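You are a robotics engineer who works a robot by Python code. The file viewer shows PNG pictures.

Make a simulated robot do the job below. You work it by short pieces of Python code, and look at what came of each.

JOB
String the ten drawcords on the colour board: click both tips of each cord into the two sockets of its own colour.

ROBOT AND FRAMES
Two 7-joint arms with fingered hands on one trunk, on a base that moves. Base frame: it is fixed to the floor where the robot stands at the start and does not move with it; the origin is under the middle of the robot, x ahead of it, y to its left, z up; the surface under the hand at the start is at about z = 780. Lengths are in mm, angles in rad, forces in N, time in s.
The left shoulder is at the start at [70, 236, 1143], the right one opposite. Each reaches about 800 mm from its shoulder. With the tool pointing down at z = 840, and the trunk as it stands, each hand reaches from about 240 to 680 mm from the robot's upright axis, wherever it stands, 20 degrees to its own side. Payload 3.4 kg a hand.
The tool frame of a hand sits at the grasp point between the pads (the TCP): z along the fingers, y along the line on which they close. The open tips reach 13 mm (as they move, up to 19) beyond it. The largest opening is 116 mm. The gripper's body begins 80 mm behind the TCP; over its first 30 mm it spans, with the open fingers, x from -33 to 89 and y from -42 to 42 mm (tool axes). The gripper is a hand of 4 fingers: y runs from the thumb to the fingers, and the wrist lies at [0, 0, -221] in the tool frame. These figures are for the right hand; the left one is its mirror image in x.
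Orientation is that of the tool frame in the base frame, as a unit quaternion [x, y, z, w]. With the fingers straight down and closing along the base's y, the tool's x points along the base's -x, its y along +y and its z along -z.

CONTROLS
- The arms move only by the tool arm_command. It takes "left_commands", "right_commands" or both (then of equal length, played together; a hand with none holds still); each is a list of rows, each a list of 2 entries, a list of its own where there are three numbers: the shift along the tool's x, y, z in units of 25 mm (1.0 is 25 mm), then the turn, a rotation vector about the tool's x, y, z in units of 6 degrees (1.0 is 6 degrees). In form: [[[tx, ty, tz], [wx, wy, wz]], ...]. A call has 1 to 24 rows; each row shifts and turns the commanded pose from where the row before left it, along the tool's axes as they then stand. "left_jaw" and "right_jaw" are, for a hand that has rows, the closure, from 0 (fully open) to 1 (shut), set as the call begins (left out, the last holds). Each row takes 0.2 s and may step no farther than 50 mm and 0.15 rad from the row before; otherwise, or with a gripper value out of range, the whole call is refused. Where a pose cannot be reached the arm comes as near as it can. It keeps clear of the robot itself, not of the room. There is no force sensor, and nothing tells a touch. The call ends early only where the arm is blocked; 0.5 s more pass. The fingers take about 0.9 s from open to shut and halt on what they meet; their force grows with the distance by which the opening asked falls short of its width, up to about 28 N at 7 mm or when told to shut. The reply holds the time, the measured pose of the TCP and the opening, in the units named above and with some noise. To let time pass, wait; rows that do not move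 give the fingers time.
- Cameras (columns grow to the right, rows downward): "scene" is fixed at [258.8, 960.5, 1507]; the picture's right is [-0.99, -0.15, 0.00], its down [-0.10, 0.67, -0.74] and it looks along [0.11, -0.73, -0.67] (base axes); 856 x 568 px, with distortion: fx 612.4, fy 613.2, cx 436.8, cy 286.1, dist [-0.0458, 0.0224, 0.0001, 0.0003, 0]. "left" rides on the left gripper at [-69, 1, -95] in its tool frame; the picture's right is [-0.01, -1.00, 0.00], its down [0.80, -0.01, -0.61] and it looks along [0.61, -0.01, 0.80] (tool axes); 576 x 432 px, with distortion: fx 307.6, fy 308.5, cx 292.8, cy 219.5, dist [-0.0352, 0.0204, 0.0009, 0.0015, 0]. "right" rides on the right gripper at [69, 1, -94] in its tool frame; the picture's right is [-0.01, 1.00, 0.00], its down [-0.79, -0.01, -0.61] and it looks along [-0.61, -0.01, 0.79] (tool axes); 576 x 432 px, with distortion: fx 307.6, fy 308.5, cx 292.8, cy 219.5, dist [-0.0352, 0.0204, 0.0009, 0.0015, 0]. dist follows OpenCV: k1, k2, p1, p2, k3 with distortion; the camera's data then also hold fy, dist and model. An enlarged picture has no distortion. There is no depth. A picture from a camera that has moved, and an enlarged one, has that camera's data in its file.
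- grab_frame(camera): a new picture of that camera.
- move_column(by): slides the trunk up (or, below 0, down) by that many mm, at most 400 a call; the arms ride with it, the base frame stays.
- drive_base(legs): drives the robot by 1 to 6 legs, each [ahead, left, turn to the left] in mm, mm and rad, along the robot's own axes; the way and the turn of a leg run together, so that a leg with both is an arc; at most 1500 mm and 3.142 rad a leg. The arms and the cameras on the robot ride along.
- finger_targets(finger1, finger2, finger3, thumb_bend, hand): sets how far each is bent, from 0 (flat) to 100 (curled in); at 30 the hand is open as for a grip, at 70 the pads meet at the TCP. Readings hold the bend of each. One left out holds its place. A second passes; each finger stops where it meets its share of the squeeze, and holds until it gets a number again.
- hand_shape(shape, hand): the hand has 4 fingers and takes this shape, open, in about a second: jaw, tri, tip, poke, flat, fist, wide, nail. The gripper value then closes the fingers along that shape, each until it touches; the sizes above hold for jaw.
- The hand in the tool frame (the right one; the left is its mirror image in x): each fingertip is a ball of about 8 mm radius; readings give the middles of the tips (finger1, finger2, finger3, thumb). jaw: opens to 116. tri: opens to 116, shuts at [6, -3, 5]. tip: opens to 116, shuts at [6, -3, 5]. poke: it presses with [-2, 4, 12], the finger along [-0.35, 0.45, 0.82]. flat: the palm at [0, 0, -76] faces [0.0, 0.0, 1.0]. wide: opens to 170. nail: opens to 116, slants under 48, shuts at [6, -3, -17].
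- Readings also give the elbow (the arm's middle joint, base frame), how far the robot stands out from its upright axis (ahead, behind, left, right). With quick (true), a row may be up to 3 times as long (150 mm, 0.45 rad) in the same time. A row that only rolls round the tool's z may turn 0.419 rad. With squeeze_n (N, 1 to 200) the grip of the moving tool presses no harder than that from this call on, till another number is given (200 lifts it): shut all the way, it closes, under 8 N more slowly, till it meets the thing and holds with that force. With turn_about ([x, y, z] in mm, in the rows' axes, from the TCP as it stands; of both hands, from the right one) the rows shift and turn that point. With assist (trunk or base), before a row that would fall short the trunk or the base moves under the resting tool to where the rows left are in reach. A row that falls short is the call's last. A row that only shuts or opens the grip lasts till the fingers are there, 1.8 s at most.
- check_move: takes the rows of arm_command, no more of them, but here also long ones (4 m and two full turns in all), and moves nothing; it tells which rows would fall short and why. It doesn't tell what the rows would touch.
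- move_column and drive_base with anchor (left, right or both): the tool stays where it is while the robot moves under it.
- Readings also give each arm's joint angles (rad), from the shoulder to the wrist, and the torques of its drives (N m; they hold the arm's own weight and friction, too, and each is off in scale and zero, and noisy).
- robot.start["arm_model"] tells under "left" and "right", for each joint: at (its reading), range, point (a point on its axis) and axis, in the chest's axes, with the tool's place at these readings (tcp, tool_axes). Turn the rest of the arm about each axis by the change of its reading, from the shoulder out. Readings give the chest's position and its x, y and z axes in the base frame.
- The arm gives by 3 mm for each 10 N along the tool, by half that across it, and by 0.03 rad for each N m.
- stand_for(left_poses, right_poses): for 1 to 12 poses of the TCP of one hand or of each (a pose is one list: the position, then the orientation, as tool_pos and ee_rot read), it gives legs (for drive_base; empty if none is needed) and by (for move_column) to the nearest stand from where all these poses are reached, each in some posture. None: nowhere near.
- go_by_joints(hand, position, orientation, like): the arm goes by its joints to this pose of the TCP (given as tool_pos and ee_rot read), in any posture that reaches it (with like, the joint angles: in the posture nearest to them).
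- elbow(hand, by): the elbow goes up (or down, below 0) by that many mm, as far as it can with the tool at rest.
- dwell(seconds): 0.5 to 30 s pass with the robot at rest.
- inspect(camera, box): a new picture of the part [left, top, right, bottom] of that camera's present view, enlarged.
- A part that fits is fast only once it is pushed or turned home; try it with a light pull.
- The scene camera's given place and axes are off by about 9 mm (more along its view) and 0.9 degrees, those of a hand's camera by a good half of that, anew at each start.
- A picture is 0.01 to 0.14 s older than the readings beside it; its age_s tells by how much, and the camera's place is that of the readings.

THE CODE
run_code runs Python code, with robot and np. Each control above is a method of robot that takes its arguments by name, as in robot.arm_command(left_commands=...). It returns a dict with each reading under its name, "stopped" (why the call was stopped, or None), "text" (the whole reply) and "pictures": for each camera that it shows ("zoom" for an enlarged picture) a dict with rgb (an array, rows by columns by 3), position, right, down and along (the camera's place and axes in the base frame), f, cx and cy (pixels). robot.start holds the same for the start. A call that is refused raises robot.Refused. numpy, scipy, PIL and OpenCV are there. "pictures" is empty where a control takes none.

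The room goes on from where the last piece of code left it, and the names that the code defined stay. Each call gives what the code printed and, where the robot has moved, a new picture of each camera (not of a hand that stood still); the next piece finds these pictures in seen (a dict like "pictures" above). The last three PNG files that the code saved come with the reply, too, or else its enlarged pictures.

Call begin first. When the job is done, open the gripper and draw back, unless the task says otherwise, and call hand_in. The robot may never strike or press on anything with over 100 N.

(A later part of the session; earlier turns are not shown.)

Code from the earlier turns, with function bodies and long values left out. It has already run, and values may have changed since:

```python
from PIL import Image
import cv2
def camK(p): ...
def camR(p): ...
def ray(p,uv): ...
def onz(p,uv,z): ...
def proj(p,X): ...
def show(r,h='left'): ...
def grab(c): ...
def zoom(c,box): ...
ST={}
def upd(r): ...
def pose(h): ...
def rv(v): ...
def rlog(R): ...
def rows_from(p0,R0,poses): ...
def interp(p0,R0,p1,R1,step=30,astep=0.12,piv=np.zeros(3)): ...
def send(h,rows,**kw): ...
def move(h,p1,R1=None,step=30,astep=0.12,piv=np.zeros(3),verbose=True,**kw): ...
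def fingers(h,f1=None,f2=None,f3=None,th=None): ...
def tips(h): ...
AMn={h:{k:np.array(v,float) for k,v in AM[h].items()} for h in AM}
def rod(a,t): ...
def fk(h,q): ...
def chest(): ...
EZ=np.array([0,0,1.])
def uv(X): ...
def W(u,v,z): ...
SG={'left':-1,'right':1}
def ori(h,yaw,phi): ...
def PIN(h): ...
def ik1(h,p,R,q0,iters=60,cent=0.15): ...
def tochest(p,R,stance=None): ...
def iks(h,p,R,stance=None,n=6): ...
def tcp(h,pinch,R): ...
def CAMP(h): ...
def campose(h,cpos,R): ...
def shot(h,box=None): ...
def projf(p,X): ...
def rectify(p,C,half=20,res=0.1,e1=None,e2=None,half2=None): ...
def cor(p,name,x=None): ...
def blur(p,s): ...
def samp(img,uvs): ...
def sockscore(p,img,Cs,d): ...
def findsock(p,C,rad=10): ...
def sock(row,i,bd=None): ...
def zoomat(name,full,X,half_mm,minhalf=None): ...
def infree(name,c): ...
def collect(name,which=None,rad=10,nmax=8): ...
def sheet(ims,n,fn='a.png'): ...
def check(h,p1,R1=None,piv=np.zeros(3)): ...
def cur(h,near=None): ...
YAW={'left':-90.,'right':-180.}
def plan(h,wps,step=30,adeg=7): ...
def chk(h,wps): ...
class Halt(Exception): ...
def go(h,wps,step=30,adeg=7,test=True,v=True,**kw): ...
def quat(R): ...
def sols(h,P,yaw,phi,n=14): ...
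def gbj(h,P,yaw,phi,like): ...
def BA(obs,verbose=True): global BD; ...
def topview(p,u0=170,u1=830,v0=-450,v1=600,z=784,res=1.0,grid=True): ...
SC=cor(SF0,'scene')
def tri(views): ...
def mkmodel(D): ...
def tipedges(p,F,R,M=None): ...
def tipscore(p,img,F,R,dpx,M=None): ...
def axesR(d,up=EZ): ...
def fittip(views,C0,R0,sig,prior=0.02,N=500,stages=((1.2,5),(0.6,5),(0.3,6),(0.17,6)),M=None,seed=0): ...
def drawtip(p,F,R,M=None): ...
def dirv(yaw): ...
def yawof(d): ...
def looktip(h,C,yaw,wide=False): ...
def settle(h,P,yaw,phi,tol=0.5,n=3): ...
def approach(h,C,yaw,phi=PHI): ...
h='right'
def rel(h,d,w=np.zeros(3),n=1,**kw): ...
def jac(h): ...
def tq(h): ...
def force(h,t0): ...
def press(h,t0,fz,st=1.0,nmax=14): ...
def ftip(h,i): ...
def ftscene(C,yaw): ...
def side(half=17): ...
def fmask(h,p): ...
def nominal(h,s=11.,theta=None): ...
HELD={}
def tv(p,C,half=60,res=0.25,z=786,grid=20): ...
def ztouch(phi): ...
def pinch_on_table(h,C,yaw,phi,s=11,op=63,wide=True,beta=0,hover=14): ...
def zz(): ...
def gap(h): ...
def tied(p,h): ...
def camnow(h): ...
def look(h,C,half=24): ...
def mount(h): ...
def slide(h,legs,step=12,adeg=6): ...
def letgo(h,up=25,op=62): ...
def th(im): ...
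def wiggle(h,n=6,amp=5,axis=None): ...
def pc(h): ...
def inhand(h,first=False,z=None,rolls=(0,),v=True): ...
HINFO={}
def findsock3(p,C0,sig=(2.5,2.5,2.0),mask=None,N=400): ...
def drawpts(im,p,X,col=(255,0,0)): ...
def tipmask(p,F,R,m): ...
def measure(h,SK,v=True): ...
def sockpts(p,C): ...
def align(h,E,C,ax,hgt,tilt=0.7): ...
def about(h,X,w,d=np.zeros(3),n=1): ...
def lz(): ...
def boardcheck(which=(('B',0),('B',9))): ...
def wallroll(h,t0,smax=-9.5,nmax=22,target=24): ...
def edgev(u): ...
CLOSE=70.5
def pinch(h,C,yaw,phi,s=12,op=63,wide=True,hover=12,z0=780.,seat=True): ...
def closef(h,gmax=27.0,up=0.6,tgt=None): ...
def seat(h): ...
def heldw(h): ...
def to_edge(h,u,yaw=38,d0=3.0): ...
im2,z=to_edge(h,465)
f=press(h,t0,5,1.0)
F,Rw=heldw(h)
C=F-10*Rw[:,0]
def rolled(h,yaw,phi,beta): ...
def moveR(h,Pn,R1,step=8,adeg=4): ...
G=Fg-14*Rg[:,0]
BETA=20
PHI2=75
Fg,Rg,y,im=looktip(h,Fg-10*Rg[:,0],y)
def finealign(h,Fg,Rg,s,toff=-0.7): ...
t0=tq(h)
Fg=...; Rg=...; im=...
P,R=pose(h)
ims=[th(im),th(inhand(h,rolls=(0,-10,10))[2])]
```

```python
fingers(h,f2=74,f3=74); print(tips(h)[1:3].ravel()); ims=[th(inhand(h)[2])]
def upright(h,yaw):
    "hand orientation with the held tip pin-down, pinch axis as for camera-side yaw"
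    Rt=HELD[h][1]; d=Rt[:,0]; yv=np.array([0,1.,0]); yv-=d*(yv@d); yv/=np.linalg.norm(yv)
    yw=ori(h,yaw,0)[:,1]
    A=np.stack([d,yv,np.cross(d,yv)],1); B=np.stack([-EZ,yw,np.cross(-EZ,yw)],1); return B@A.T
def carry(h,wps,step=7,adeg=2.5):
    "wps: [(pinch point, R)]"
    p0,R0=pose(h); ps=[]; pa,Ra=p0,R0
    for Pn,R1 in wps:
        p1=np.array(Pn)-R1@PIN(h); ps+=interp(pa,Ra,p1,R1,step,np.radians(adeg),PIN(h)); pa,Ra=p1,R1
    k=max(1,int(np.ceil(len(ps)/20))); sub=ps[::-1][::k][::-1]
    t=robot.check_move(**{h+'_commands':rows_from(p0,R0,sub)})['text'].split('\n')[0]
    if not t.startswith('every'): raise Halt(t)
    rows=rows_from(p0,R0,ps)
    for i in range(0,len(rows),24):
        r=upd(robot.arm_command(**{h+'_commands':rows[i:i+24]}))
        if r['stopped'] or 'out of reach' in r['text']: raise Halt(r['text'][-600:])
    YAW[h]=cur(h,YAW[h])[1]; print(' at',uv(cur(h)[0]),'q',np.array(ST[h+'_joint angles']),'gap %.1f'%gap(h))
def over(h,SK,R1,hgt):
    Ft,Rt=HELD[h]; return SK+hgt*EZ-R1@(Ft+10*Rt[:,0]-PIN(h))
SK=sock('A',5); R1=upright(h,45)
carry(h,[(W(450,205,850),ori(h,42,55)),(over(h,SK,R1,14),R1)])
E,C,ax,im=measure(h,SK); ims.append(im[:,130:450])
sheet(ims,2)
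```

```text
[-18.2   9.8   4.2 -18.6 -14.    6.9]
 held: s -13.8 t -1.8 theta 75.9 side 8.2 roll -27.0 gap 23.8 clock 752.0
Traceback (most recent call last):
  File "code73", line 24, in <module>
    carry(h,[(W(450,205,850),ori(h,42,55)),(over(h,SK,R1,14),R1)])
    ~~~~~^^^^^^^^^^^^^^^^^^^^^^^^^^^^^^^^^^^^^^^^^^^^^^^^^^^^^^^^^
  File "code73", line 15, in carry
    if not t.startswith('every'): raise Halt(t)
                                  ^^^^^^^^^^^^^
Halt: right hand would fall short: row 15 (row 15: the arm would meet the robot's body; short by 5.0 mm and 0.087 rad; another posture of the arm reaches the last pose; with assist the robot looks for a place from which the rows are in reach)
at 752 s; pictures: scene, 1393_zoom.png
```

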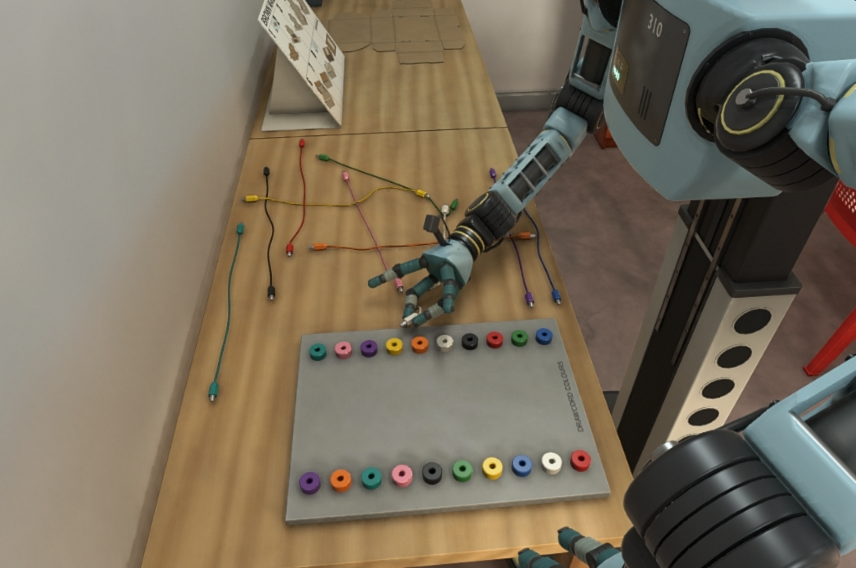

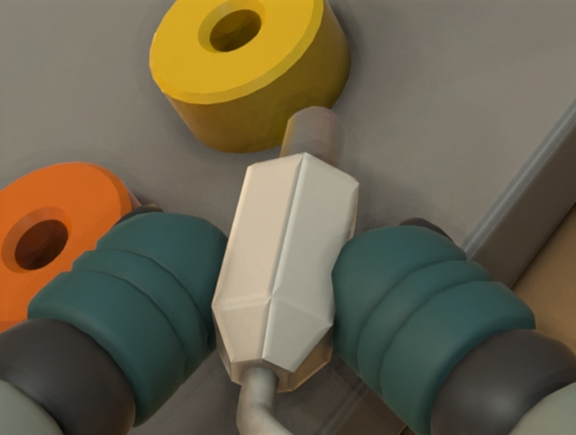

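```python
print(ST[h+'_joint angles'],uv(np.array(ST[h+'_elbow'])))
def cancarry(h,wps,step=7,adeg=2.5):
    p0,R0=pose(h); ps=[]; pa,Ra=p0,R0
    for Pn,R1 in wps:
        p1=np.array(Pn)-R1@PIN(h); ps+=interp(pa,Ra,p1,R1,step,np.radians(adeg),PIN(h)); pa,Ra=p1,R1
    k=max(1,int(np.ceil(len(ps)/20))); sub=ps[::-1][::k][::-1]
    return robot.check_move(**{h+'_commands':rows_from(p0,R0,sub)})['text'].split('\n')[0][:150]
for yw in (45,60,90,120,135):
    R1=upright(h,yw); print(yw,cancarry(h,[(W(450,205,850),ori(h,(42+yw)/2,50)),(over(h,SK,R1,14),R1),(over(h,SK,R1,-12),R1)]))
```

```text
[-0.126, 0.424, -0.782, 1.712, 2.539, -0.007, -0.398] [ 113.61 -157.95  984.9 ]
45 right hand would fall short: row 8 (row 8: the arm would meet the robot's body; short by 4.0 mm and 0.07 rad; another posture of the arm reaches the l
60 right hand would fall short: row 10 (row 10: the arm would meet the robot's body; short by 7.0 mm and 0.122 rad; another posture of the arm reaches th
90 right hand would fall short: row 15 (row 15: the arm would meet the robot's body; short by 6.0 mm and 0.105 rad; another posture of the arm reaches th
120 right hand would fall short: row 19 (row 19: the arm would meet the robot's body; short by 10.0 mm and 0.0 rad; another posture of the arm reaches the
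135 every row is in reach
at 752 s; pictures: scene
```

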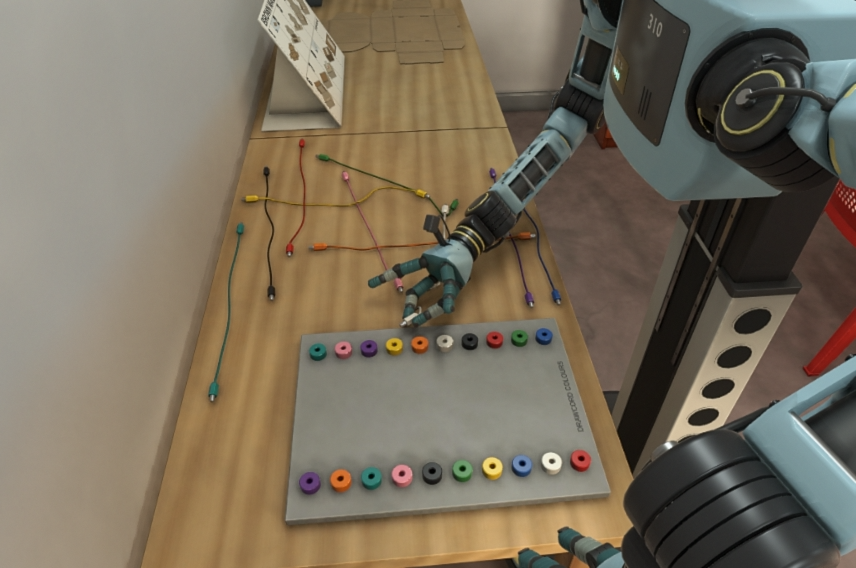

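```python
R1=upright(h,135)
carry(h,[(W(450,205,850),ori(h,88,50)),(over(h,SK,R1,14),R1)])
E,C,ax,im=measure(h,SK); ims=[im[:,130:450]]
if gap(h)>20:
    align(h,E,C,ax,5); E,C,ax,im=measure(h,SK)
    align(h,E,C,ax,2,0); E,C,ax,im=measure(h,SK); ims.append(im[:,130:450])
sheet(ims,2)
```

```text
at [418.76 248.86 844.85] q [ 1.51 -0.36 -2.13  1.27  1.62 -1.31  0.84] gap 22.5
 held: s -14.0 t -2.2 theta 75.4 side 8.1 roll -28.9 gap 22.5 clock 765.3
 socket off [ 1.09  0.16 -0.88] sc 5.83 pin end - hole [-0.63  1.37 15.24] axis [-0.01  0.01 -1.  ]
 held: s -13.9 t -2.3 theta 75.6 side 8.0 roll -29.2 gap 22.5 clock 766.6
 socket off [ 1.21  0.52 -0.38] sc 5.83 pin end - hole [-0.32  0.2   5.39] axis [ 0.  0. -1.]
 held: s -14.0 t -2.1 theta 75.7 side 8.1 roll -29.0 gap 22.5 clock 767.4
 socket off [ 1.69 -0.24 -1.11] sc 6.27 pin end - hole [ 0.64 -0.84  1.09] axis [ 0.  0. -1.]
at 768 s; pictures: scene, right, a.png
```

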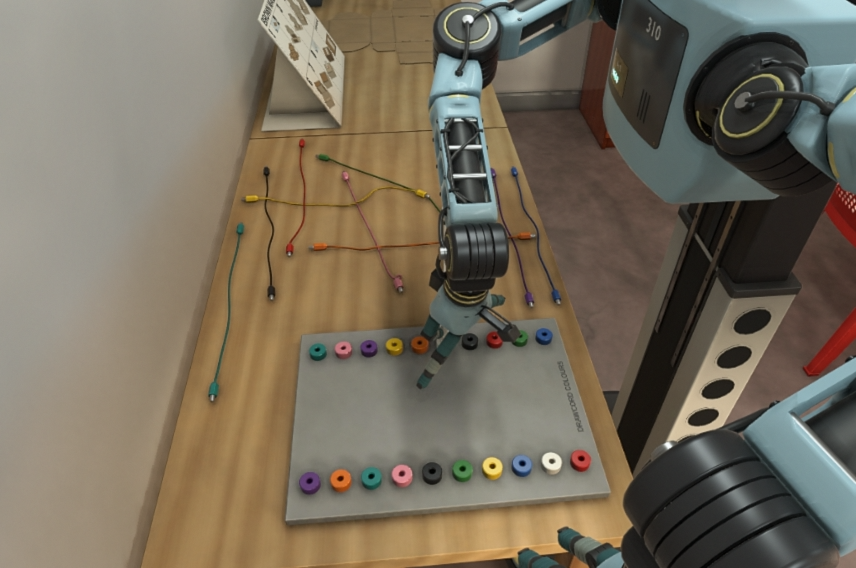

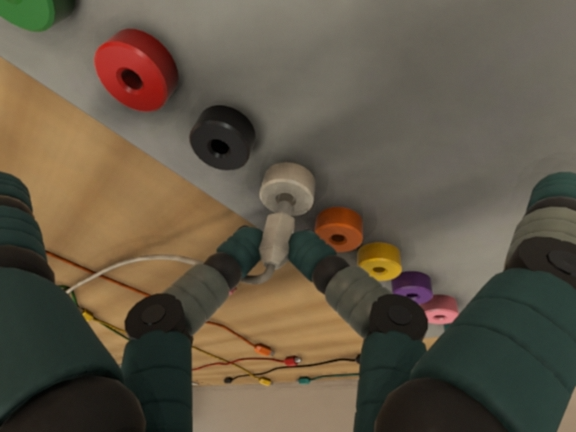

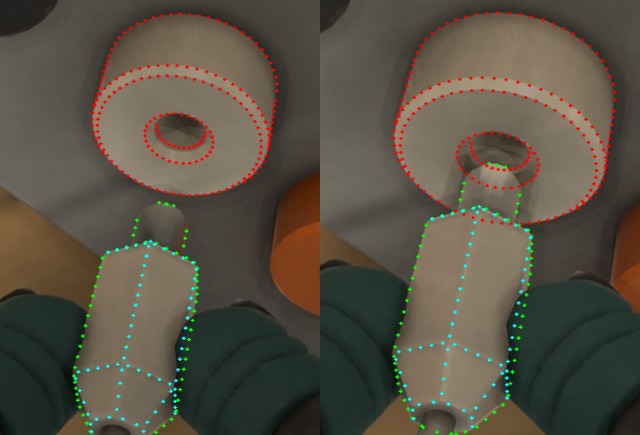

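```python
d=(C-E)*0.4; d[2]=0; rel(h,d-0.5*EZ); t0=tq(h); ims=[]
for i in range(12):
    rel(h,-1.3*EZ); f=force(h,t0)
    E,C,ax,im=measure(h,SK,v=False); ims.append(cv2.resize(im[:,140:440],(180,261)))
    print(i,'F',f,'pin',uv(E-C),' '.join('%s %.1f'%kv for kv in HINFO.items()))
    if f[2]<-14 or HINFO['s']>-11.5 or gap(h)<20: break
sheet(ims[-6:],6)
```

```text
0 F [-0.05  0.39 -1.94] pin [-0.67  0.83 -0.53] s -14.3 t -1.8 theta 72.8 side 7.7 roll -30.2 gap 22.5
1 F [-0.38  0.78 -3.12] pin [-0.71  1.03 -1.15] s -13.7 t -2.3 theta 73.8 side 8.4 roll -28.9 gap 22.5
2 F [-0.83  1.42 -3.  ] pin [-0.73  0.98 -1.81] s -13.6 t -2.3 theta 71.2 side 8.6 roll -29.4 gap 22.5
3 F [-0.34  1.64 -5.51] pin [-0.7   0.95 -1.86] s -13.2 t -2.8 theta 73.5 side 8.5 roll -28.8 gap 22.5
4 F [-0.49  2.09 -5.56] pin [-0.82  1.15 -3.02] s -13.2 t -2.6 theta 72.8 side 8.4 roll -29.3 gap 22.5
5 F [-0.49  0.38 -3.99] pin [-0.82  1.13 -3.95] s -13.0 t -2.5 theta 72.0 side 8.7 roll -30.2 gap 22.5
6 F [-0.66  1.78 -8.19] pin [-0.86  1.24 -3.96] s -12.7 t -2.6 theta 72.7 side 9.5 roll -30.2 gap 22.5
7 F [-0.62  2.05 -9.07] pin [-0.8   1.18 -4.24] s -12.4 t -2.8 theta 72.3 side 8.9 roll -30.3 gap 22.2
8 F [-1.09  0.34 -7.06] pin [-0.94  1.39 -4.89] s -12.0 t -2.6 theta 72.1 side 9.9 roll -30.9 gap 23.0
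9 F [ -1.61   1.47 -11.36] pin [-0.87  1.3  -4.88] s -11.5 t -2.8 theta 72.3 side 11.8 roll -30.2 gap 23.0
at 775 s; pictures: scene, right, a.png
```

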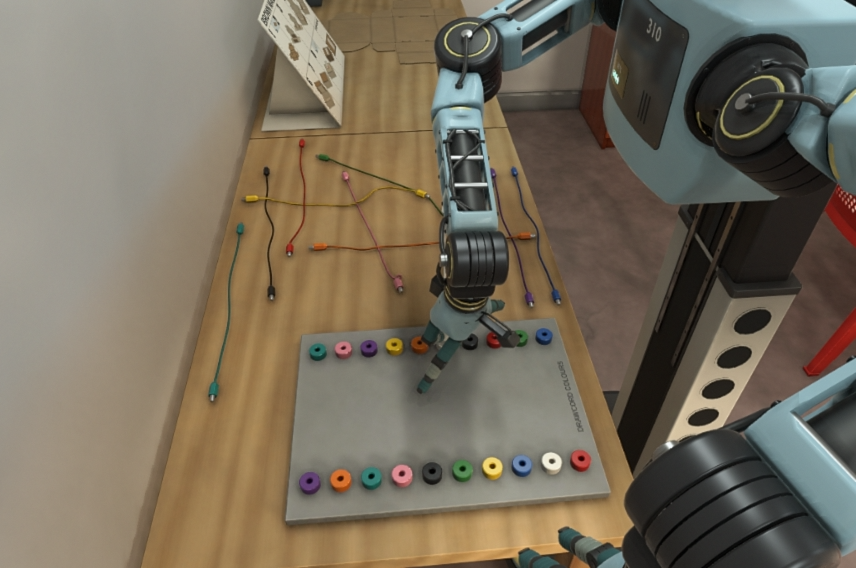

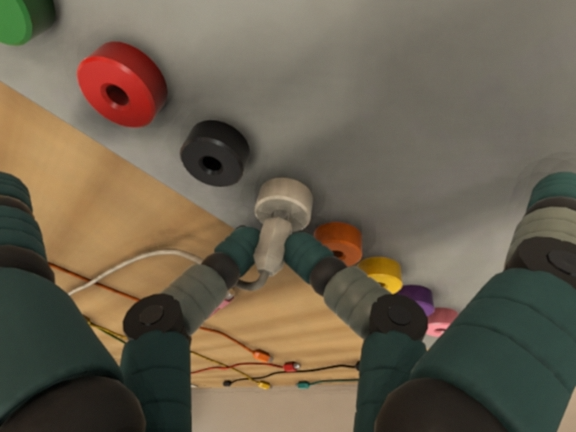

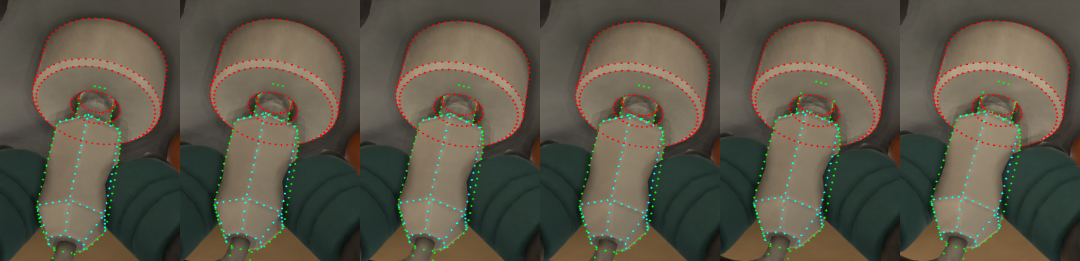

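```python
print(uv(ax)); d=ax*16; d[2]=0; rel(h,d); ims=[]
for i in range(8):
    f=force(h,t0)
    E,C,ax,im=measure(h,SK,v=False); ims.append(cv2.resize(im[:,140:440],(180,261)))
    print(i,'F',f,'pin',uv(E-C),uv(ax)[:2],' '.join('%s %.1f'%kv for kv in HINFO.items()))
    if f[2]<-20 or HINFO['s']>-8 or gap(h)<20: break
    rel(h,-1.2*EZ)
sheet(ims[-6:],6); sheet([np.rot90(look(h,SK+5*EZ,15)['rgb'],2)],1,'b.png')
```

```text
[ 0.01  0.08 -1.  ]
0 F [-1.1   1.48 -7.81] pin [-0.83  1.38 -6.27] [0.01 0.03] s -11.4 t -2.6 theta 74.6 side 9.9 roll -30.7 gap 23.0
1 F [-1.08  2.5  -8.39] pin [-0.94  1.44 -7.05] [-0.    0.03] s -11.4 t -2.5 theta 74.0 side 9.3 roll -31.2 gap 23.0
2 F [-1.55  1.71 -7.09] pin [-0.5   0.81 -7.79] [0.02 0.01] s -11.4 t -2.1 theta 75.5 side 9.5 roll -30.6 gap 23.0
3 F [-1.74  2.22 -9.93] pin [-0.68  1.22 -8.61] [0.03 0.01] s -11.2 t -2.3 theta 76.0 side 9.9 roll -30.7 gap 23.0
4 F [-0.8   2.19 -9.72] pin [-0.75  1.36 -8.9 ] [0.02 0.02] s -11.1 t -2.3 theta 75.2 side 9.6 roll -30.9 gap 23.0
5 F [ -1.6    2.02 -10.71] pin [-0.72  1.1  -9.13] [0.   0.02] s -10.5 t -1.9 theta 74.6 side 8.9 roll -31.0 gap 23.0
6 F [ -2.32   0.02 -12.37] pin [-0.74  1.19 -8.94] [0.01 0.  ] s -10.0 t -2.2 theta 75.6 side 8.8 roll -31.1 gap 23.0
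7 F [ -2.43  -0.33 -15.19] pin [-0.54  0.75 -9.34] [0.01 0.01] s -9.6 t -2.1 theta 75.2 side 8.7 roll -30.9 gap 22.6
at 779 s; pictures: scene, right, a.png, b.png
```

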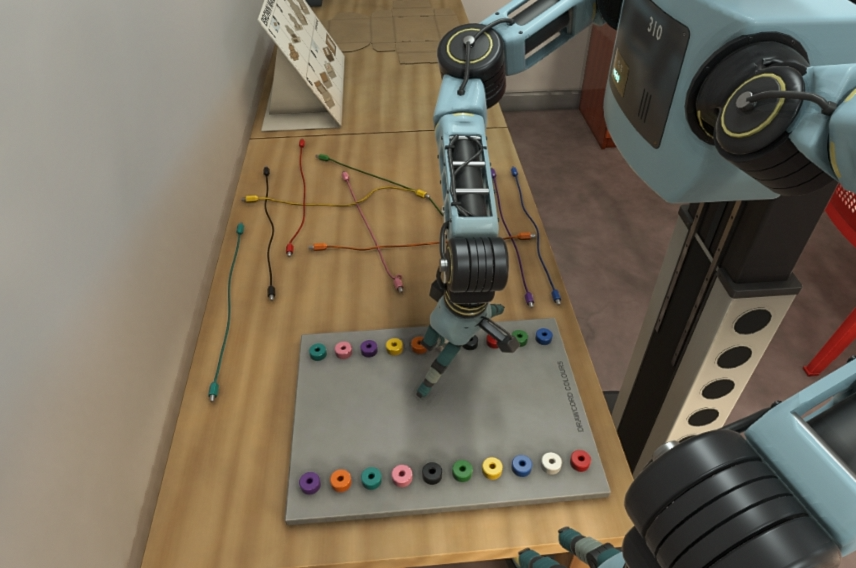

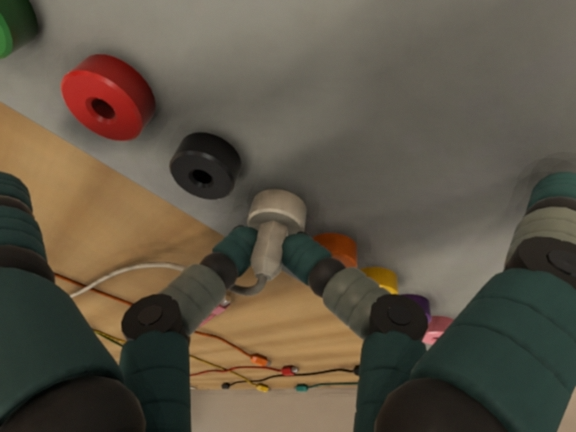

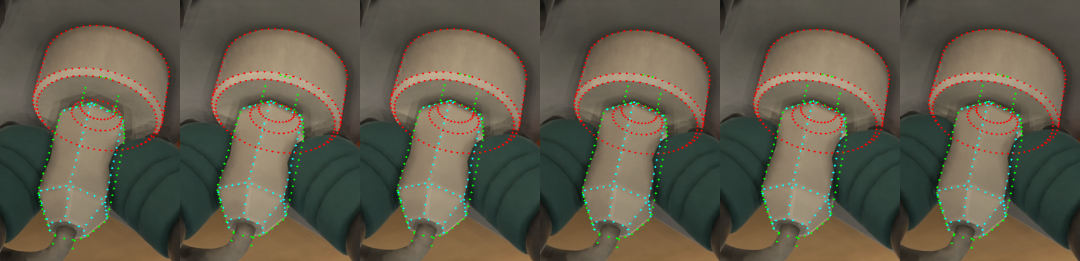

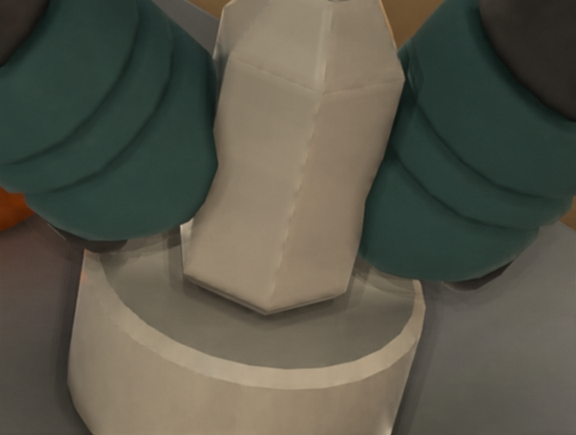

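```python
for i in range(9):
    rel(h,1.0*EZ); f=force(h,t0)
    E,C,ax,im=measure(h,SK,v=False)
    print(i,'F',f,'pin',uv(E-C),'s %.1f'%HINFO['s'])
    if f[2]>6 or (E-C)[2]>-7.5: break
sheet([np.rot90(look(h,SK+5*EZ,15)['rgb'],2)[::2,::2]],1)
```

```text
0 F [ -3.32  -0.59 -14.23] pin [-0.53  0.89 -9.18] s -9.3
1 F [ -2.49  -0.78 -11.96] pin [-0.72  1.01 -8.98] s -9.1
2 F [-2.16 -0.89 -8.71] pin [-0.69  0.99 -9.04] s -9.4
3 F [-1.8   1.18 -6.83] pin [-0.61  0.84 -9.23] s -9.8
4 F [-1.62 -0.4  -3.57] pin [-0.79  1.32 -8.89] s -8.9
5 F [-0.73  1.12 -3.71] pin [-0.75  1.39 -8.88] s -9.3
6 F [-0.81  0.48 -0.02] pin [-0.7   1.17 -9.11] s -9.7
7 F [0.51 0.45 2.74] pin [-0.75  1.02 -8.98] s -10.1
8 F [0.07 0.31 4.45] pin [-0.72  0.85 -8.87] s -10.1
at 782 s; pictures: scene, a.png
```

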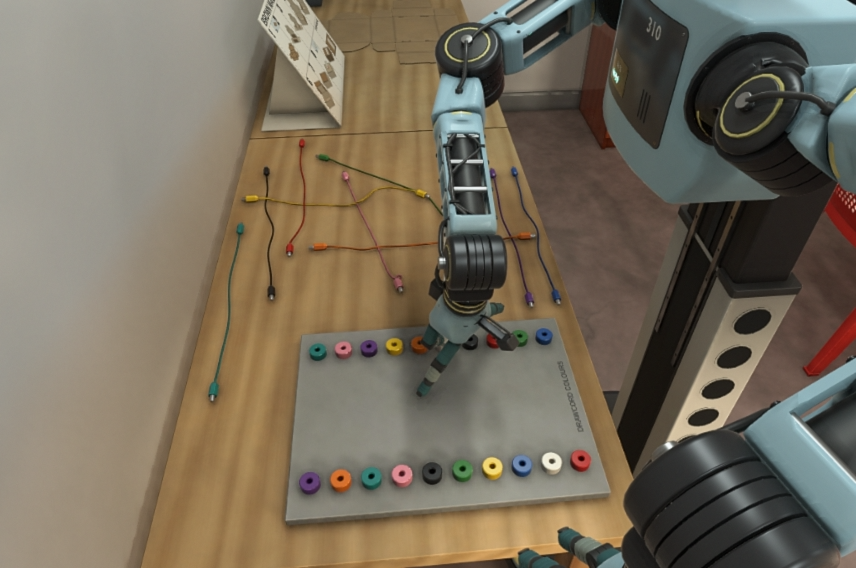

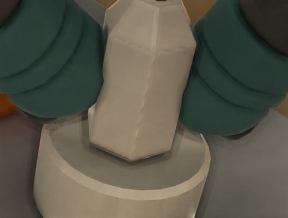

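```python
rel(h,1.0*EZ); print(force(h,t0)); E,C,ax,im=measure(h,SK)
rel(h,-5.5*EZ,n=2); print(force(h,t0)); rel(h,2.5*EZ)
def release(h):
    fingers(h,f2=63,f3=63); a=dirv(cur(h,YAW[h])[1])
    rel(h,8*EZ+8*a,n=2); rel(h,14*EZ+22*a,n=3); rel(h,40*EZ,n=2)
release(h)
go(h,[(W(430,120,980),110,30)])
def overview(fn='a.png',v0=-430,v1=580):
    a=zoom('scene',[170,110,630,415]); b=zoom('scene',[230,290,660,568])
    ia=topview(cor(a,'scene'),170,830,v0,v1,z=784); ib=topview(cor(b,'scene'),170,830,v0,v1,z=794)
    k=int(v1-200); ia[:,:k]=np.where(ib[:,:k].sum(2,keepdims=True)>0,ib[:,:k],ia[:,:k]); Image.fromarray(ia).save(fn)
overview()
```

```text
[-0.18  0.86  6.3 ]
 held: s -10.7 t -2.7 theta 77.0 side 6.9 roll -30.7 gap 23.1 clock 782.3
 socket off [ 1.8   0.19 -0.31] sc 6.27 pin end - hole [-0.65  0.84 -8.72] axis [ 0.   -0.03 -1.  ]
[-0.55  2.16 -6.97]
right pinch [431.69 120.73 979.34] err [ 1.69  0.73 -0.66] yaw 109.9 phi 29.9 q [ 1.24  0.81 -1.39  2.03  1.7  -1.23  0.8 ] elb [ 327. -243. 1180.]
at 789 s; pictures: scene, right, a.png
```

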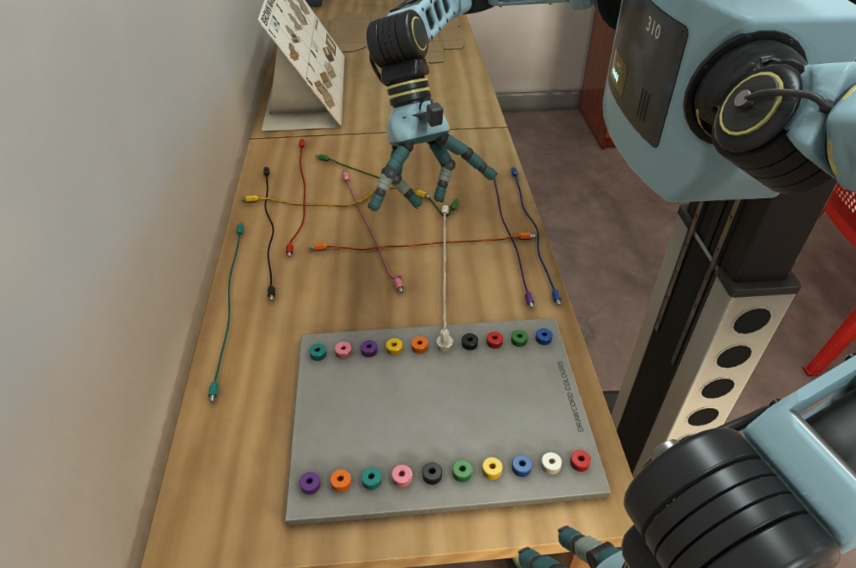

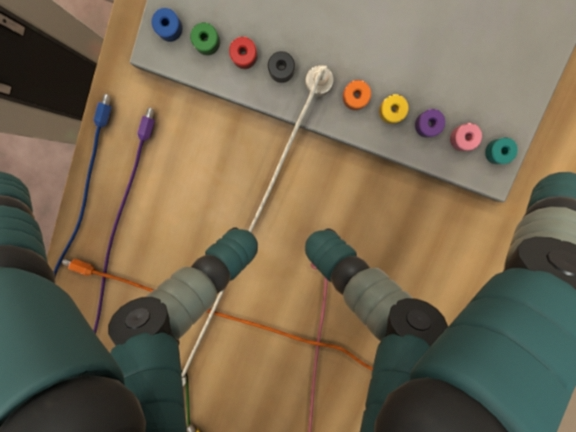

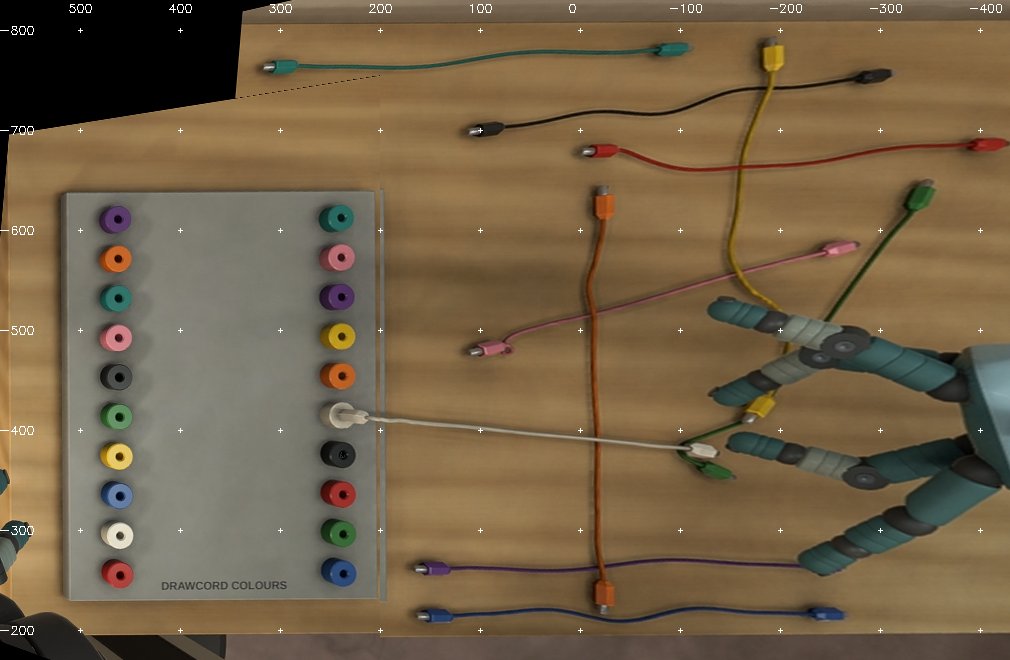

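```python
def track(h,wps,stance,q0,n=8):
    "follow [(P,R)] with my IK; returns worst margin, worst err, min elbow z, min elbow-side v, qs"
    q=np.array(q0,float); wm=9; we=0; qs=[]; el=[]
    for k,(Pn,R) in enumerate(wps):
        seg=[(tcp(h,Pn,R),R)] if k==0 else interp(*prev,tcp(h,Pn,R),R,50,0.25,PIN(h))
        for p,Rr in seg:
            pc_,Rc,cp,cR=tochest(p,Rr,stance); q,err,m,P=ik1(h,pc_,Rc,q,30 if k==0 else 14,cent=0.1)
            wm=min(wm,m); we=max(we,err); el.append(uv(P[3]@cR.T+cp))
        prev=(tcp(h,Pn,R),R); qs.append(q.round(1))
    return wm,we,np.array(el),qs
for stance in [(58,172,1244),(58,172,1150),(58,80,1200),(90,120,1170)]:
  for nm,q0 in [('unfl',[0.6,0.7,-1.2,1.6,-1.6,0.8,-2.3]),('flip',[0.6,0.7,-1.2,1.6,1.5,-0.8,0.8])]:
    wps=[(W(400,-110,786),ori('left',-90,80)),(W(470,50,806),ori('left',-25,80)),(W(540,208,800),ori('left',38,80)),(W(540,208,800),rolled('left',38,75,20)),(W(500,330,900),ori('left',40,35)),(W(450,468,825),ori('left',45,-14))]
    wm,we,el,qs=track('left',wps,stance,q0)
    print(stance,nm,'marg %.2f err %.0f'%(wm,we),'elb zmin',el[:,2].min().round(),qs[0],qs[2],qs[3],qs[5])
```

```text
(58, 172, 1244) unfl marg 0.02 err 466 elb zmin 981.0 [ 0.3 -0.4 -0.6  0.6 -1.5  0.8 -3. ] [-0.3 -0.4  0.4  1.8 -1.4  0.2 -3. ] [ 0.4 -0.4 -0.8  0.5 -1.3 -1.6 -3. ] [ 1.1  1.1 -1.6  1.6  1.6 -1.2 -3. ]
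(58, 172, 1244) flip marg 0.02 err 1005 elb zmin 975.0 [ 0.3 -0.3 -0.9  0.6  2.  -0.7 -0.6] [-0.2 -0.4  0.3  1.4  2.8 -0.9 -2.6] [-0.2 -0.4  0.3  1.6  2.8 -0.9 -3. ] [ 0.5 -0.4  0.8  1.6  2.5  1.9 -1.6]
(58, 172, 1150) unfl marg 0.02 err 103 elb zmin 877.0 [ 0.3 -0.1 -1.1  1.2 -1.5  0.6 -3. ] [ 0.2 -0.3 -0.9  1.2 -1.4 -1.6 -3. ] [ 0.8 -0.2 -1.7  1.1 -0.2 -2.  -3. ] [ 1.3  1.2 -1.5  1.8  1.6 -1.4 -3. ]
(58, 172, 1150) flip marg 0.02 err 147 elb zmin 878.0 [ 0.4 -0.1 -1.1  1.2  1.7 -0.5  0.1] [ 0.1 -0.3 -0.9  1.2  1.7  1.6  0. ] [ 0.2 -0.3 -0.9  1.1  1.8  1.7 -0.3] [ 0.7 -0.4  0.9  1.8  2.2  2.  -1.8]
(58, 80, 1200) unfl marg 0.02 err 183 elb zmin 927.0 [ 0.1  0.  -0.8  1.3 -1.5  0.8 -3. ] [-0.1 -0.1 -0.7  1.4 -1.6 -1.3 -3. ] [ 0.6  0.1 -1.5  1.3 -0.6 -1.9 -3. ] [ 1.1  1.3 -1.5  1.6  1.7 -1.3 -3. ]
(58, 80, 1200) flip marg 0.02 err 12 elb zmin 927.0 [ 0.2  0.1 -0.9  1.3  1.8 -0.7 -0.1] [-0.  -0.1 -0.7  1.4  1.6  1.4  0.1] [ 0.1 -0.1 -0.7  1.3  1.7  1.5 -0.3] [ 0.9 -0.3  1.3  1.6  2.1  1.8 -1.9]
(90, 120, 1170) unfl marg 0.02 err 139 elb zmin 900.0 [ 0.2  0.1 -1.   1.4 -1.5  0.6 -3. ] [-0.2 -0.2 -0.7  1.5 -1.7 -1.4 -3. ] [ 0.5  0.1 -1.4  1.4 -0.7 -2.  -3. ] [ 1.2  1.4 -1.6  1.8  1.6 -1.3 -3. ]
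(90, 120, 1170) flip marg 0.02 err 96 elb zmin 898.0 [ 0.2  0.1 -1.1  1.4  1.7 -0.5  0.1] [-0.1 -0.1 -0.8  1.5  1.6  1.5  0. ] [ 0.  -0.2 -0.8  1.4  1.7  1.6 -0.3] [ 0.8 -0.4  1.1  1.8  2.2  2.  -1.9]
at 789 s; pictures: none, as the robot has not moved
```

```python
go('left',[(W(150,720,1000),60,15)])
pl=look('left',W(100,350,200),420)
ims=[topview(pl,-300,420,-100,700,z=zz_,res=2.0) for zz_ in (0,200)]
sheet(ims,2)
```

```text
Traceback (most recent call last):
  File "code81", line 2, in <module>
    go('left',[(W(150,720,1000),60,15)])
    ~~^^^^^^^^^^^^^^^^^^^^^^^^^^^^^^^^^^
  File "code13", line 28, in go
    if not ok: raise Halt(t)
               ^^^^^^^^^^^^^
Halt: left hand would fall short: row 4, 5 (row 4: joint 2 at its end (1 is at the shoulder); short by 19.0 mm and 0.07 rad; another posture of the arm reaches the last pose; with assist the robot looks for a place from which the rows are in reach)
at 789 s; pictures: scene
```

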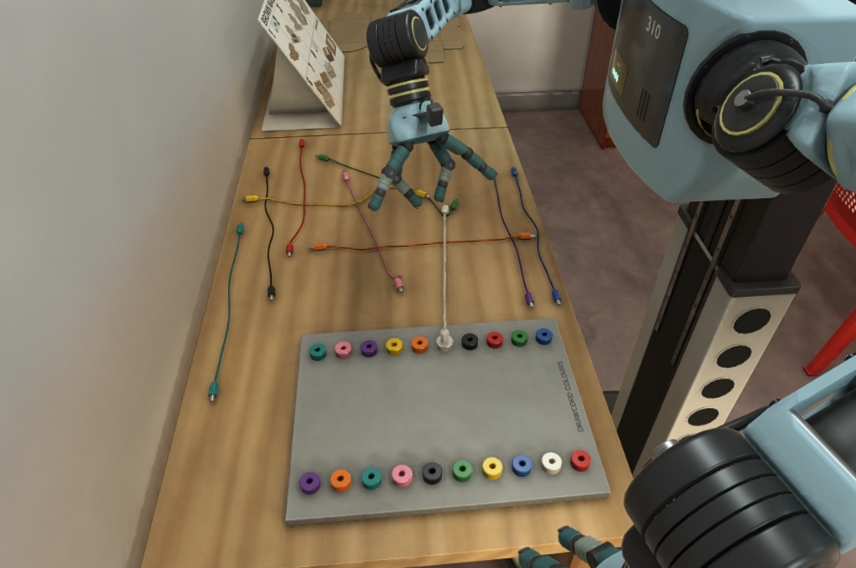

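```python
p1=look('left',W(150,400,200),300)
go('left',[(W(300,800,900),60,10)])
p2=look('left',W(150,400,200),300)
sheet([p1['rgb'],p2['rgb']],2)
```

```text
left pinch [299.13 800.23 900.05] err [-0.87  0.23  0.05] yaw 59.9 phi 9.7 q [ 0.42  2.03 -1.27  1.71 -1.28  0.65 -0.83] elb [  95.  667. 1334.]
at 791 s; pictures: scene, left, a.png
```

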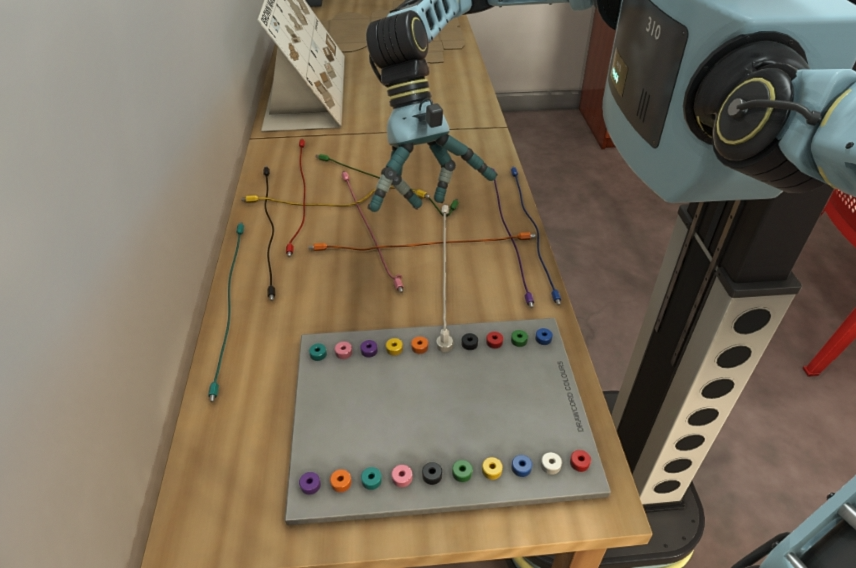

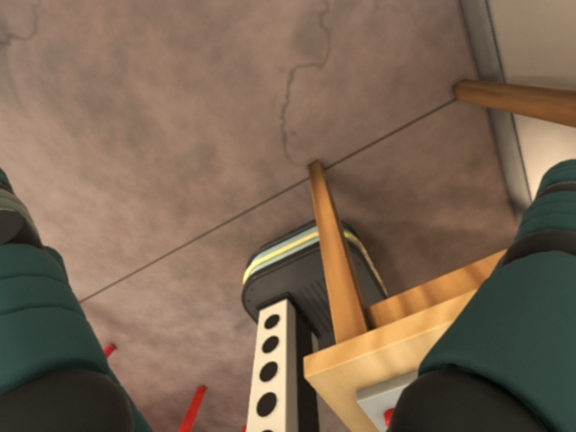

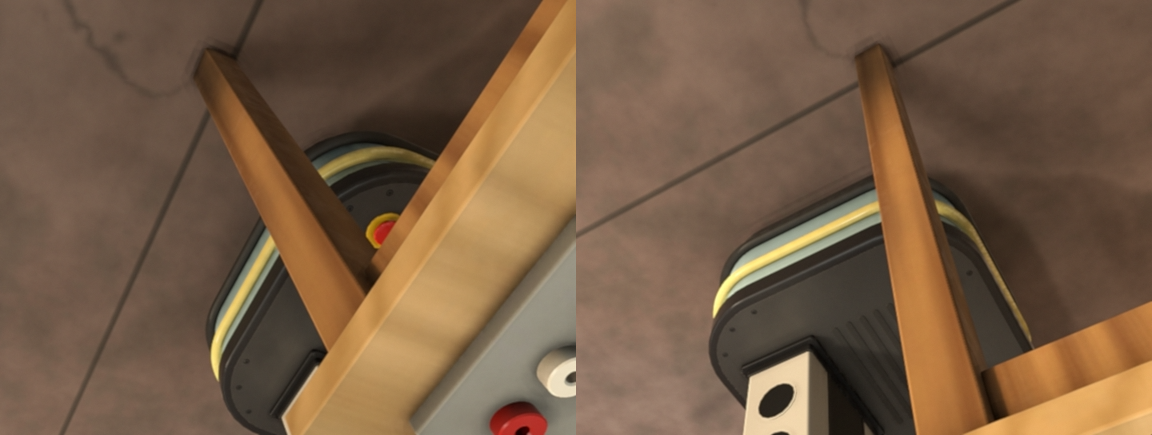

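```python
print('leg foot',uv(onz(p2,[(856-576,57),(878-576,43),(890-576,65)],0)), uv(onz(p1,[(197,75),(208,47),(237,58)],0)))
print('leg top',uv(onz(p2,[(985-576,400),(905-576,430)],700)))
for a,b in [((247,361),(754-576,312)),((238,389),(732-576,329))]: print(uv(tri([(p1,a),(p2,b)])[0]))
X=tri([(p1,(247,361)),(p2,(754-576,312))])[0]
print(uv(onz(p2,[(712-576,340),(730-576,295),(800-576,260),(875-576,225),(945-576,225),(990-576,275),(1022-576,340)],X[2])))
print(uv(onz(p2,[(730-576,250),(800-576,210),(865-576,180),(935-576,182),(985-576,245)],40)))
print(uv(np.array(ST['robot x, y, heading'][:2]+[0])))
```

```text
leg foot [[228.08 548.49  -0.  ]
 [267.75 551.39   0.  ]
 [267.92 511.15  -0.  ]] [[237.45 546.82   0.  ]
 [275.93 548.58   0.  ]
 [277.87 503.97   0.  ]]
leg top [[268.46 524.51 700.  ]
 [213.14 525.8  700.  ]]
[-52.62 356.47 231.99]
[-97.46 347.45 235.52]
[[-137.41  342.02  231.99]
 [ -69.01  398.27  231.99]
 [  48.1   400.77  231.99]
 [ 164.69  399.8   231.99]
 [ 246.8   353.05  231.99]
 [ 267.28  246.64  231.99]
 [ 262.33  113.75  231.99]]
[[-116.54  366.04   40.  ]
 [  27.66  375.2    40.  ]
 [ 147.72  371.67   40.  ]
 [ 244.93  312.16   40.  ]
 [ 267.38  159.1    40.  ]]
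[ 54.26 170.38   0.  ]
at 791 s; pictures: none, as the robot has not moved
```

```python
go('left',[(W(330,760,1020),20,0)],v=False)
go(h,[(W(400,-60,900),90,30),(W(380,-130,850),90,35)])
sheet([tv(look(h,W(385,-135,786),80),W(385,-135,786),70,0.28)],1)
```

```text
right pinch [ 379.81 -130.35  852.14] err [-0.19 -0.35  2.14] yaw 90.0 phi 34.9 q [ 0.86  1.57 -1.51  1.98  2.04 -0.82  0.  ] elb [ 148. -336. 1227.]
at 795 s; pictures: scene, right, left, a.png
```

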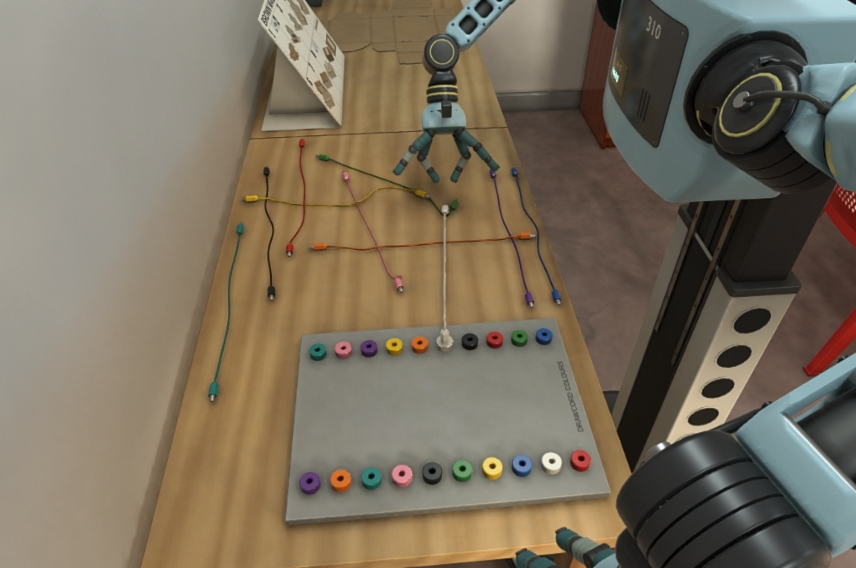

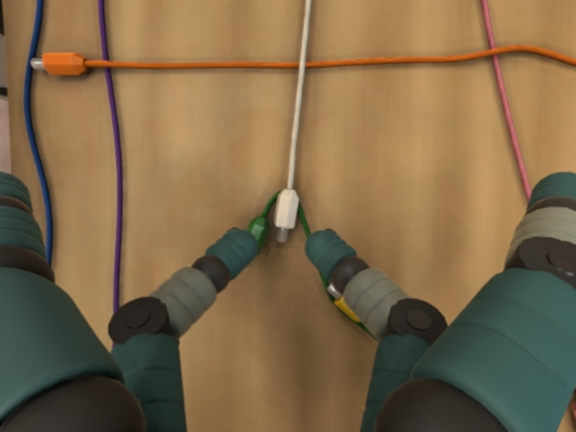

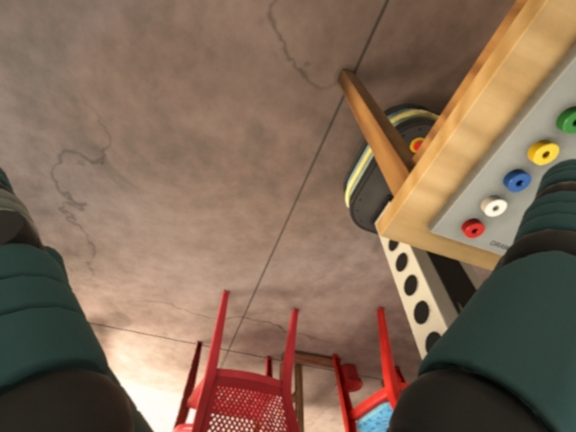

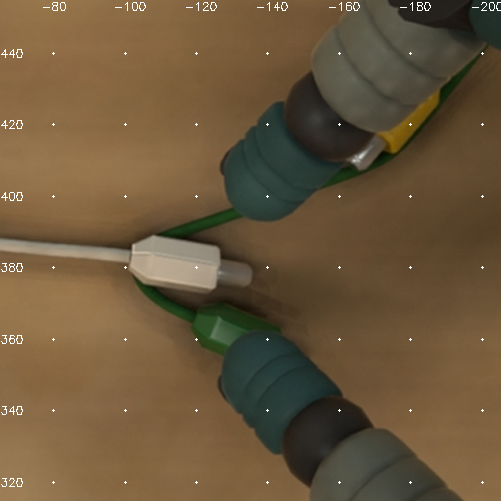

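```python
def grabt(h,C,yaw,phi=35,s=11,op=62,z0=780.):
    "pinch a tip on the table for sliding"
    C=np.array(C,float); C[2]=z0+6.5
    Fg,Rg,y,im=looktip(h,C,yaw,True)
    G=Fg-s*Rg[:,0]; G[2]=z0+22
    fingers(h,f2=op,f3=op); go(h,[(G,y,phi)],step=15,v=False)
    Fg,Rg,y2,im=looktip(h,Fg-10*Rg[:,0],y)
    G=Fg-s*Rg[:,0]; P=cur(h)[0]; d=G-P; d[2]=ztouch(phi)-780+z0+2.5-P[2]
    rel(h,d,w=rlog(ori(h,y2,phi)@pose(h)[1].T),n=2); YAW[h]=y2; t0=tq(h)
    f=press(h,t0,6,1.0); rel(h,(-f[2]/3.3+0.5)*EZ); closef(h,gmax=26)
    return y2,im
go(h,[(W(520,-260,880),20,30),(W(630,-336,835),-38,35)])
y,im=grabt(h,W(633,-338,0),-38)
sheet([th(im)],1)
```

```text
right pinch [ 627.4  -336.58  831.91] err [-2.6  -0.58 -3.09] yaw -37.7 phi 34.6 q [ 0.98  1.05 -1.38  1.23  0.79 -0.83  2.76] elb [ 261. -288. 1158.]
 tip front [ 639.51 -343.39  785.52] yaw -27.7 pitch -1.4 roll -1.2 score 4.63
 tip front [ 640.72 -343.73  786.71] yaw -27.7 pitch -1.3 roll -1.0 score 5.04
 press 8 [ 631.95 -338.18  789.8 ] [-0.52  1.88 -9.48]
 closed 0 [-19.6  11.4   8.4 -19.1 -12.2   7.3]
at 809 s; pictures: scene, right, a.png
```

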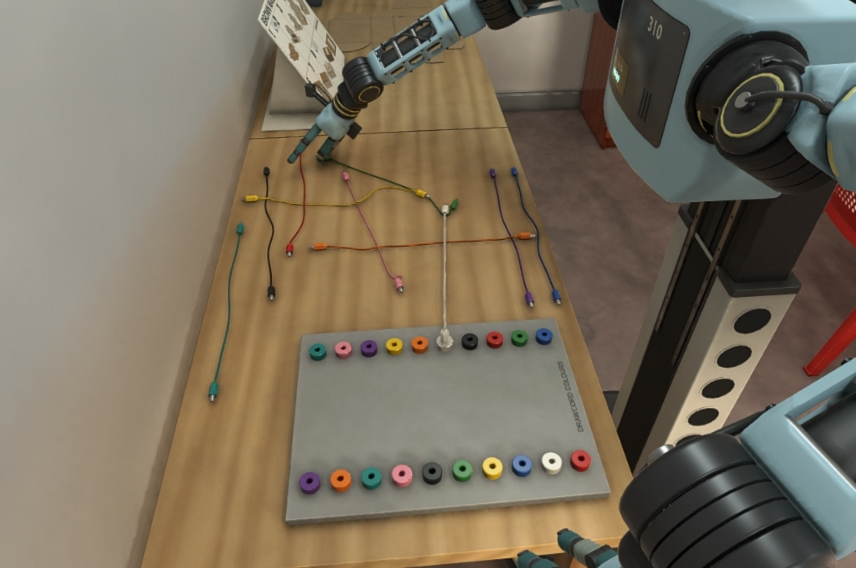

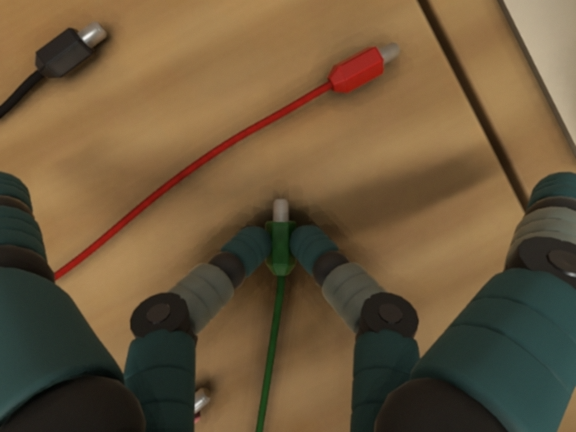

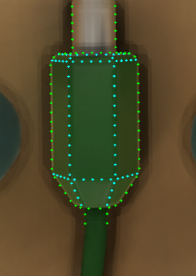

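```python
import inspect as _i
print(cur('right'))
im=overview()
```

```text
(array([ 694.46, -171.86,  793.12]), np.float64(-27.59563697754016), np.float64(35.42138223255734))
at 809 s; pictures: a.png
```

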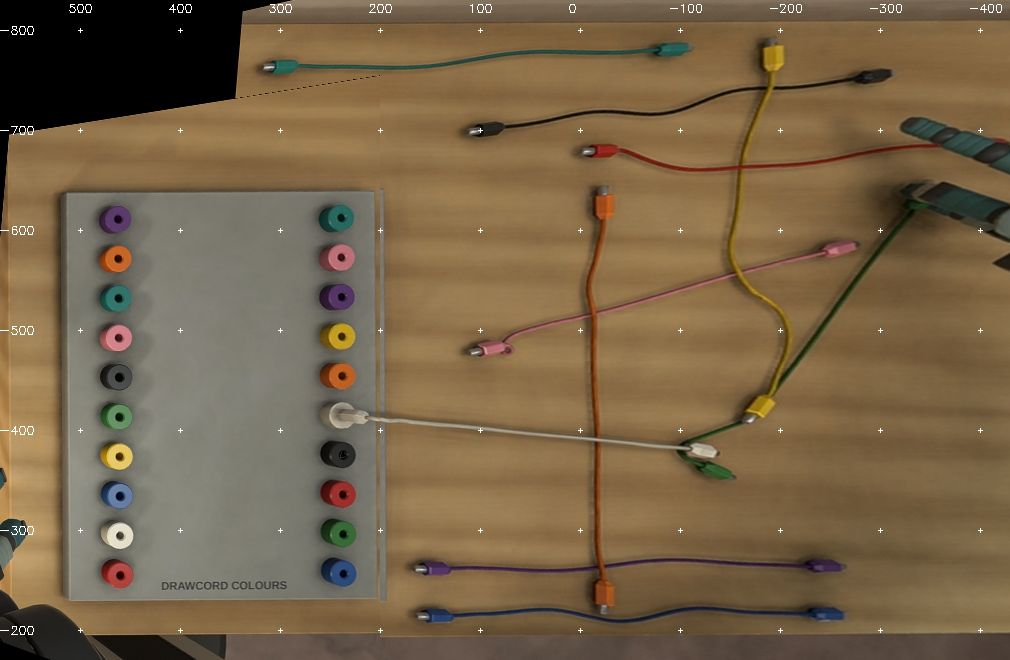

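```python
z=zoomat('scene',SC,W(400,-140,784),70)
Image.fromarray(tv(z,W(400,-140,784),80,0.25,784)).save('a.png')
m=AMn['right']; print(np.round(m['point'],0),np.round(m['axis'],2),m['at'],m['tcp'])
print(chest())
print({k:v for k,v in ST.items() if 'base' in k or 'stand' in k or 'chest' in k or 'column' in k})
print(ST.keys())
```

```text
[[  66. -170.    0.]
 [  66. -237.    0.]
 [ 142. -266.    5.]
 [ 330. -310.   29.]
 [ 413. -266.   65.]
 [ 546. -131.  148.]
 [ 546. -131.   93.]] [[ 0.   -1.   -0.  ]
 [ 0.07  0.   -1.  ]
 [ 0.93 -0.36  0.06]
 [-0.2  -0.36  0.91]
 [ 0.64  0.65  0.4 ]
 [-0.71  0.7  -0.  ]
 [ 0.01  0.   -1.  ]] [ 1.63  0.37 -1.17  1.17 -1.69  1.98  2.36] [ 547.2 -131.1  -73.4]
(array([  11. ,  180.8, 1241.6]), array([[ 0.97, -0.25,  0.  ],
       [ 0.25,  0.97,  0.  ],
       [-0.  , -0.  ,  1.  ]]))
{'stands out': [649.0, 263.0, 702.0, 614.0], 'chest position': [11.0, 180.8, 1241.6], 'chest axes': [[0.9693, 0.246, -0.0003], [-0.246, 0.9693, -0.0012], [0.0, 0.0012, 1.0]]}
dict_keys(['stopped', 'text', 'clock', 'left_tool_pos', 'left_ee_rot', 'left_gripper_width', 'left_shape', 'left_bend', 'left_fingertips', 'left_joint angles', 'left_joint torques', 'left_elbow', 'right_tool_pos', 'right_ee_rot', 'right_gripper_width', 'right_shape', 'right_bend', 'right_fingertips', 'right_joint angles', 'right_joint torques', 'right_elbow', 'trunk travel left (down, up)', 'robot x, y, heading', 'stands out', 'chest position', 'chest axes', 'left hand out of reach, approached as far as the arm can', "left joints allow a turn about the tool's z of", "right joints allow a turn about the tool's z of"])
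at 809 s; pictures: a.png
```

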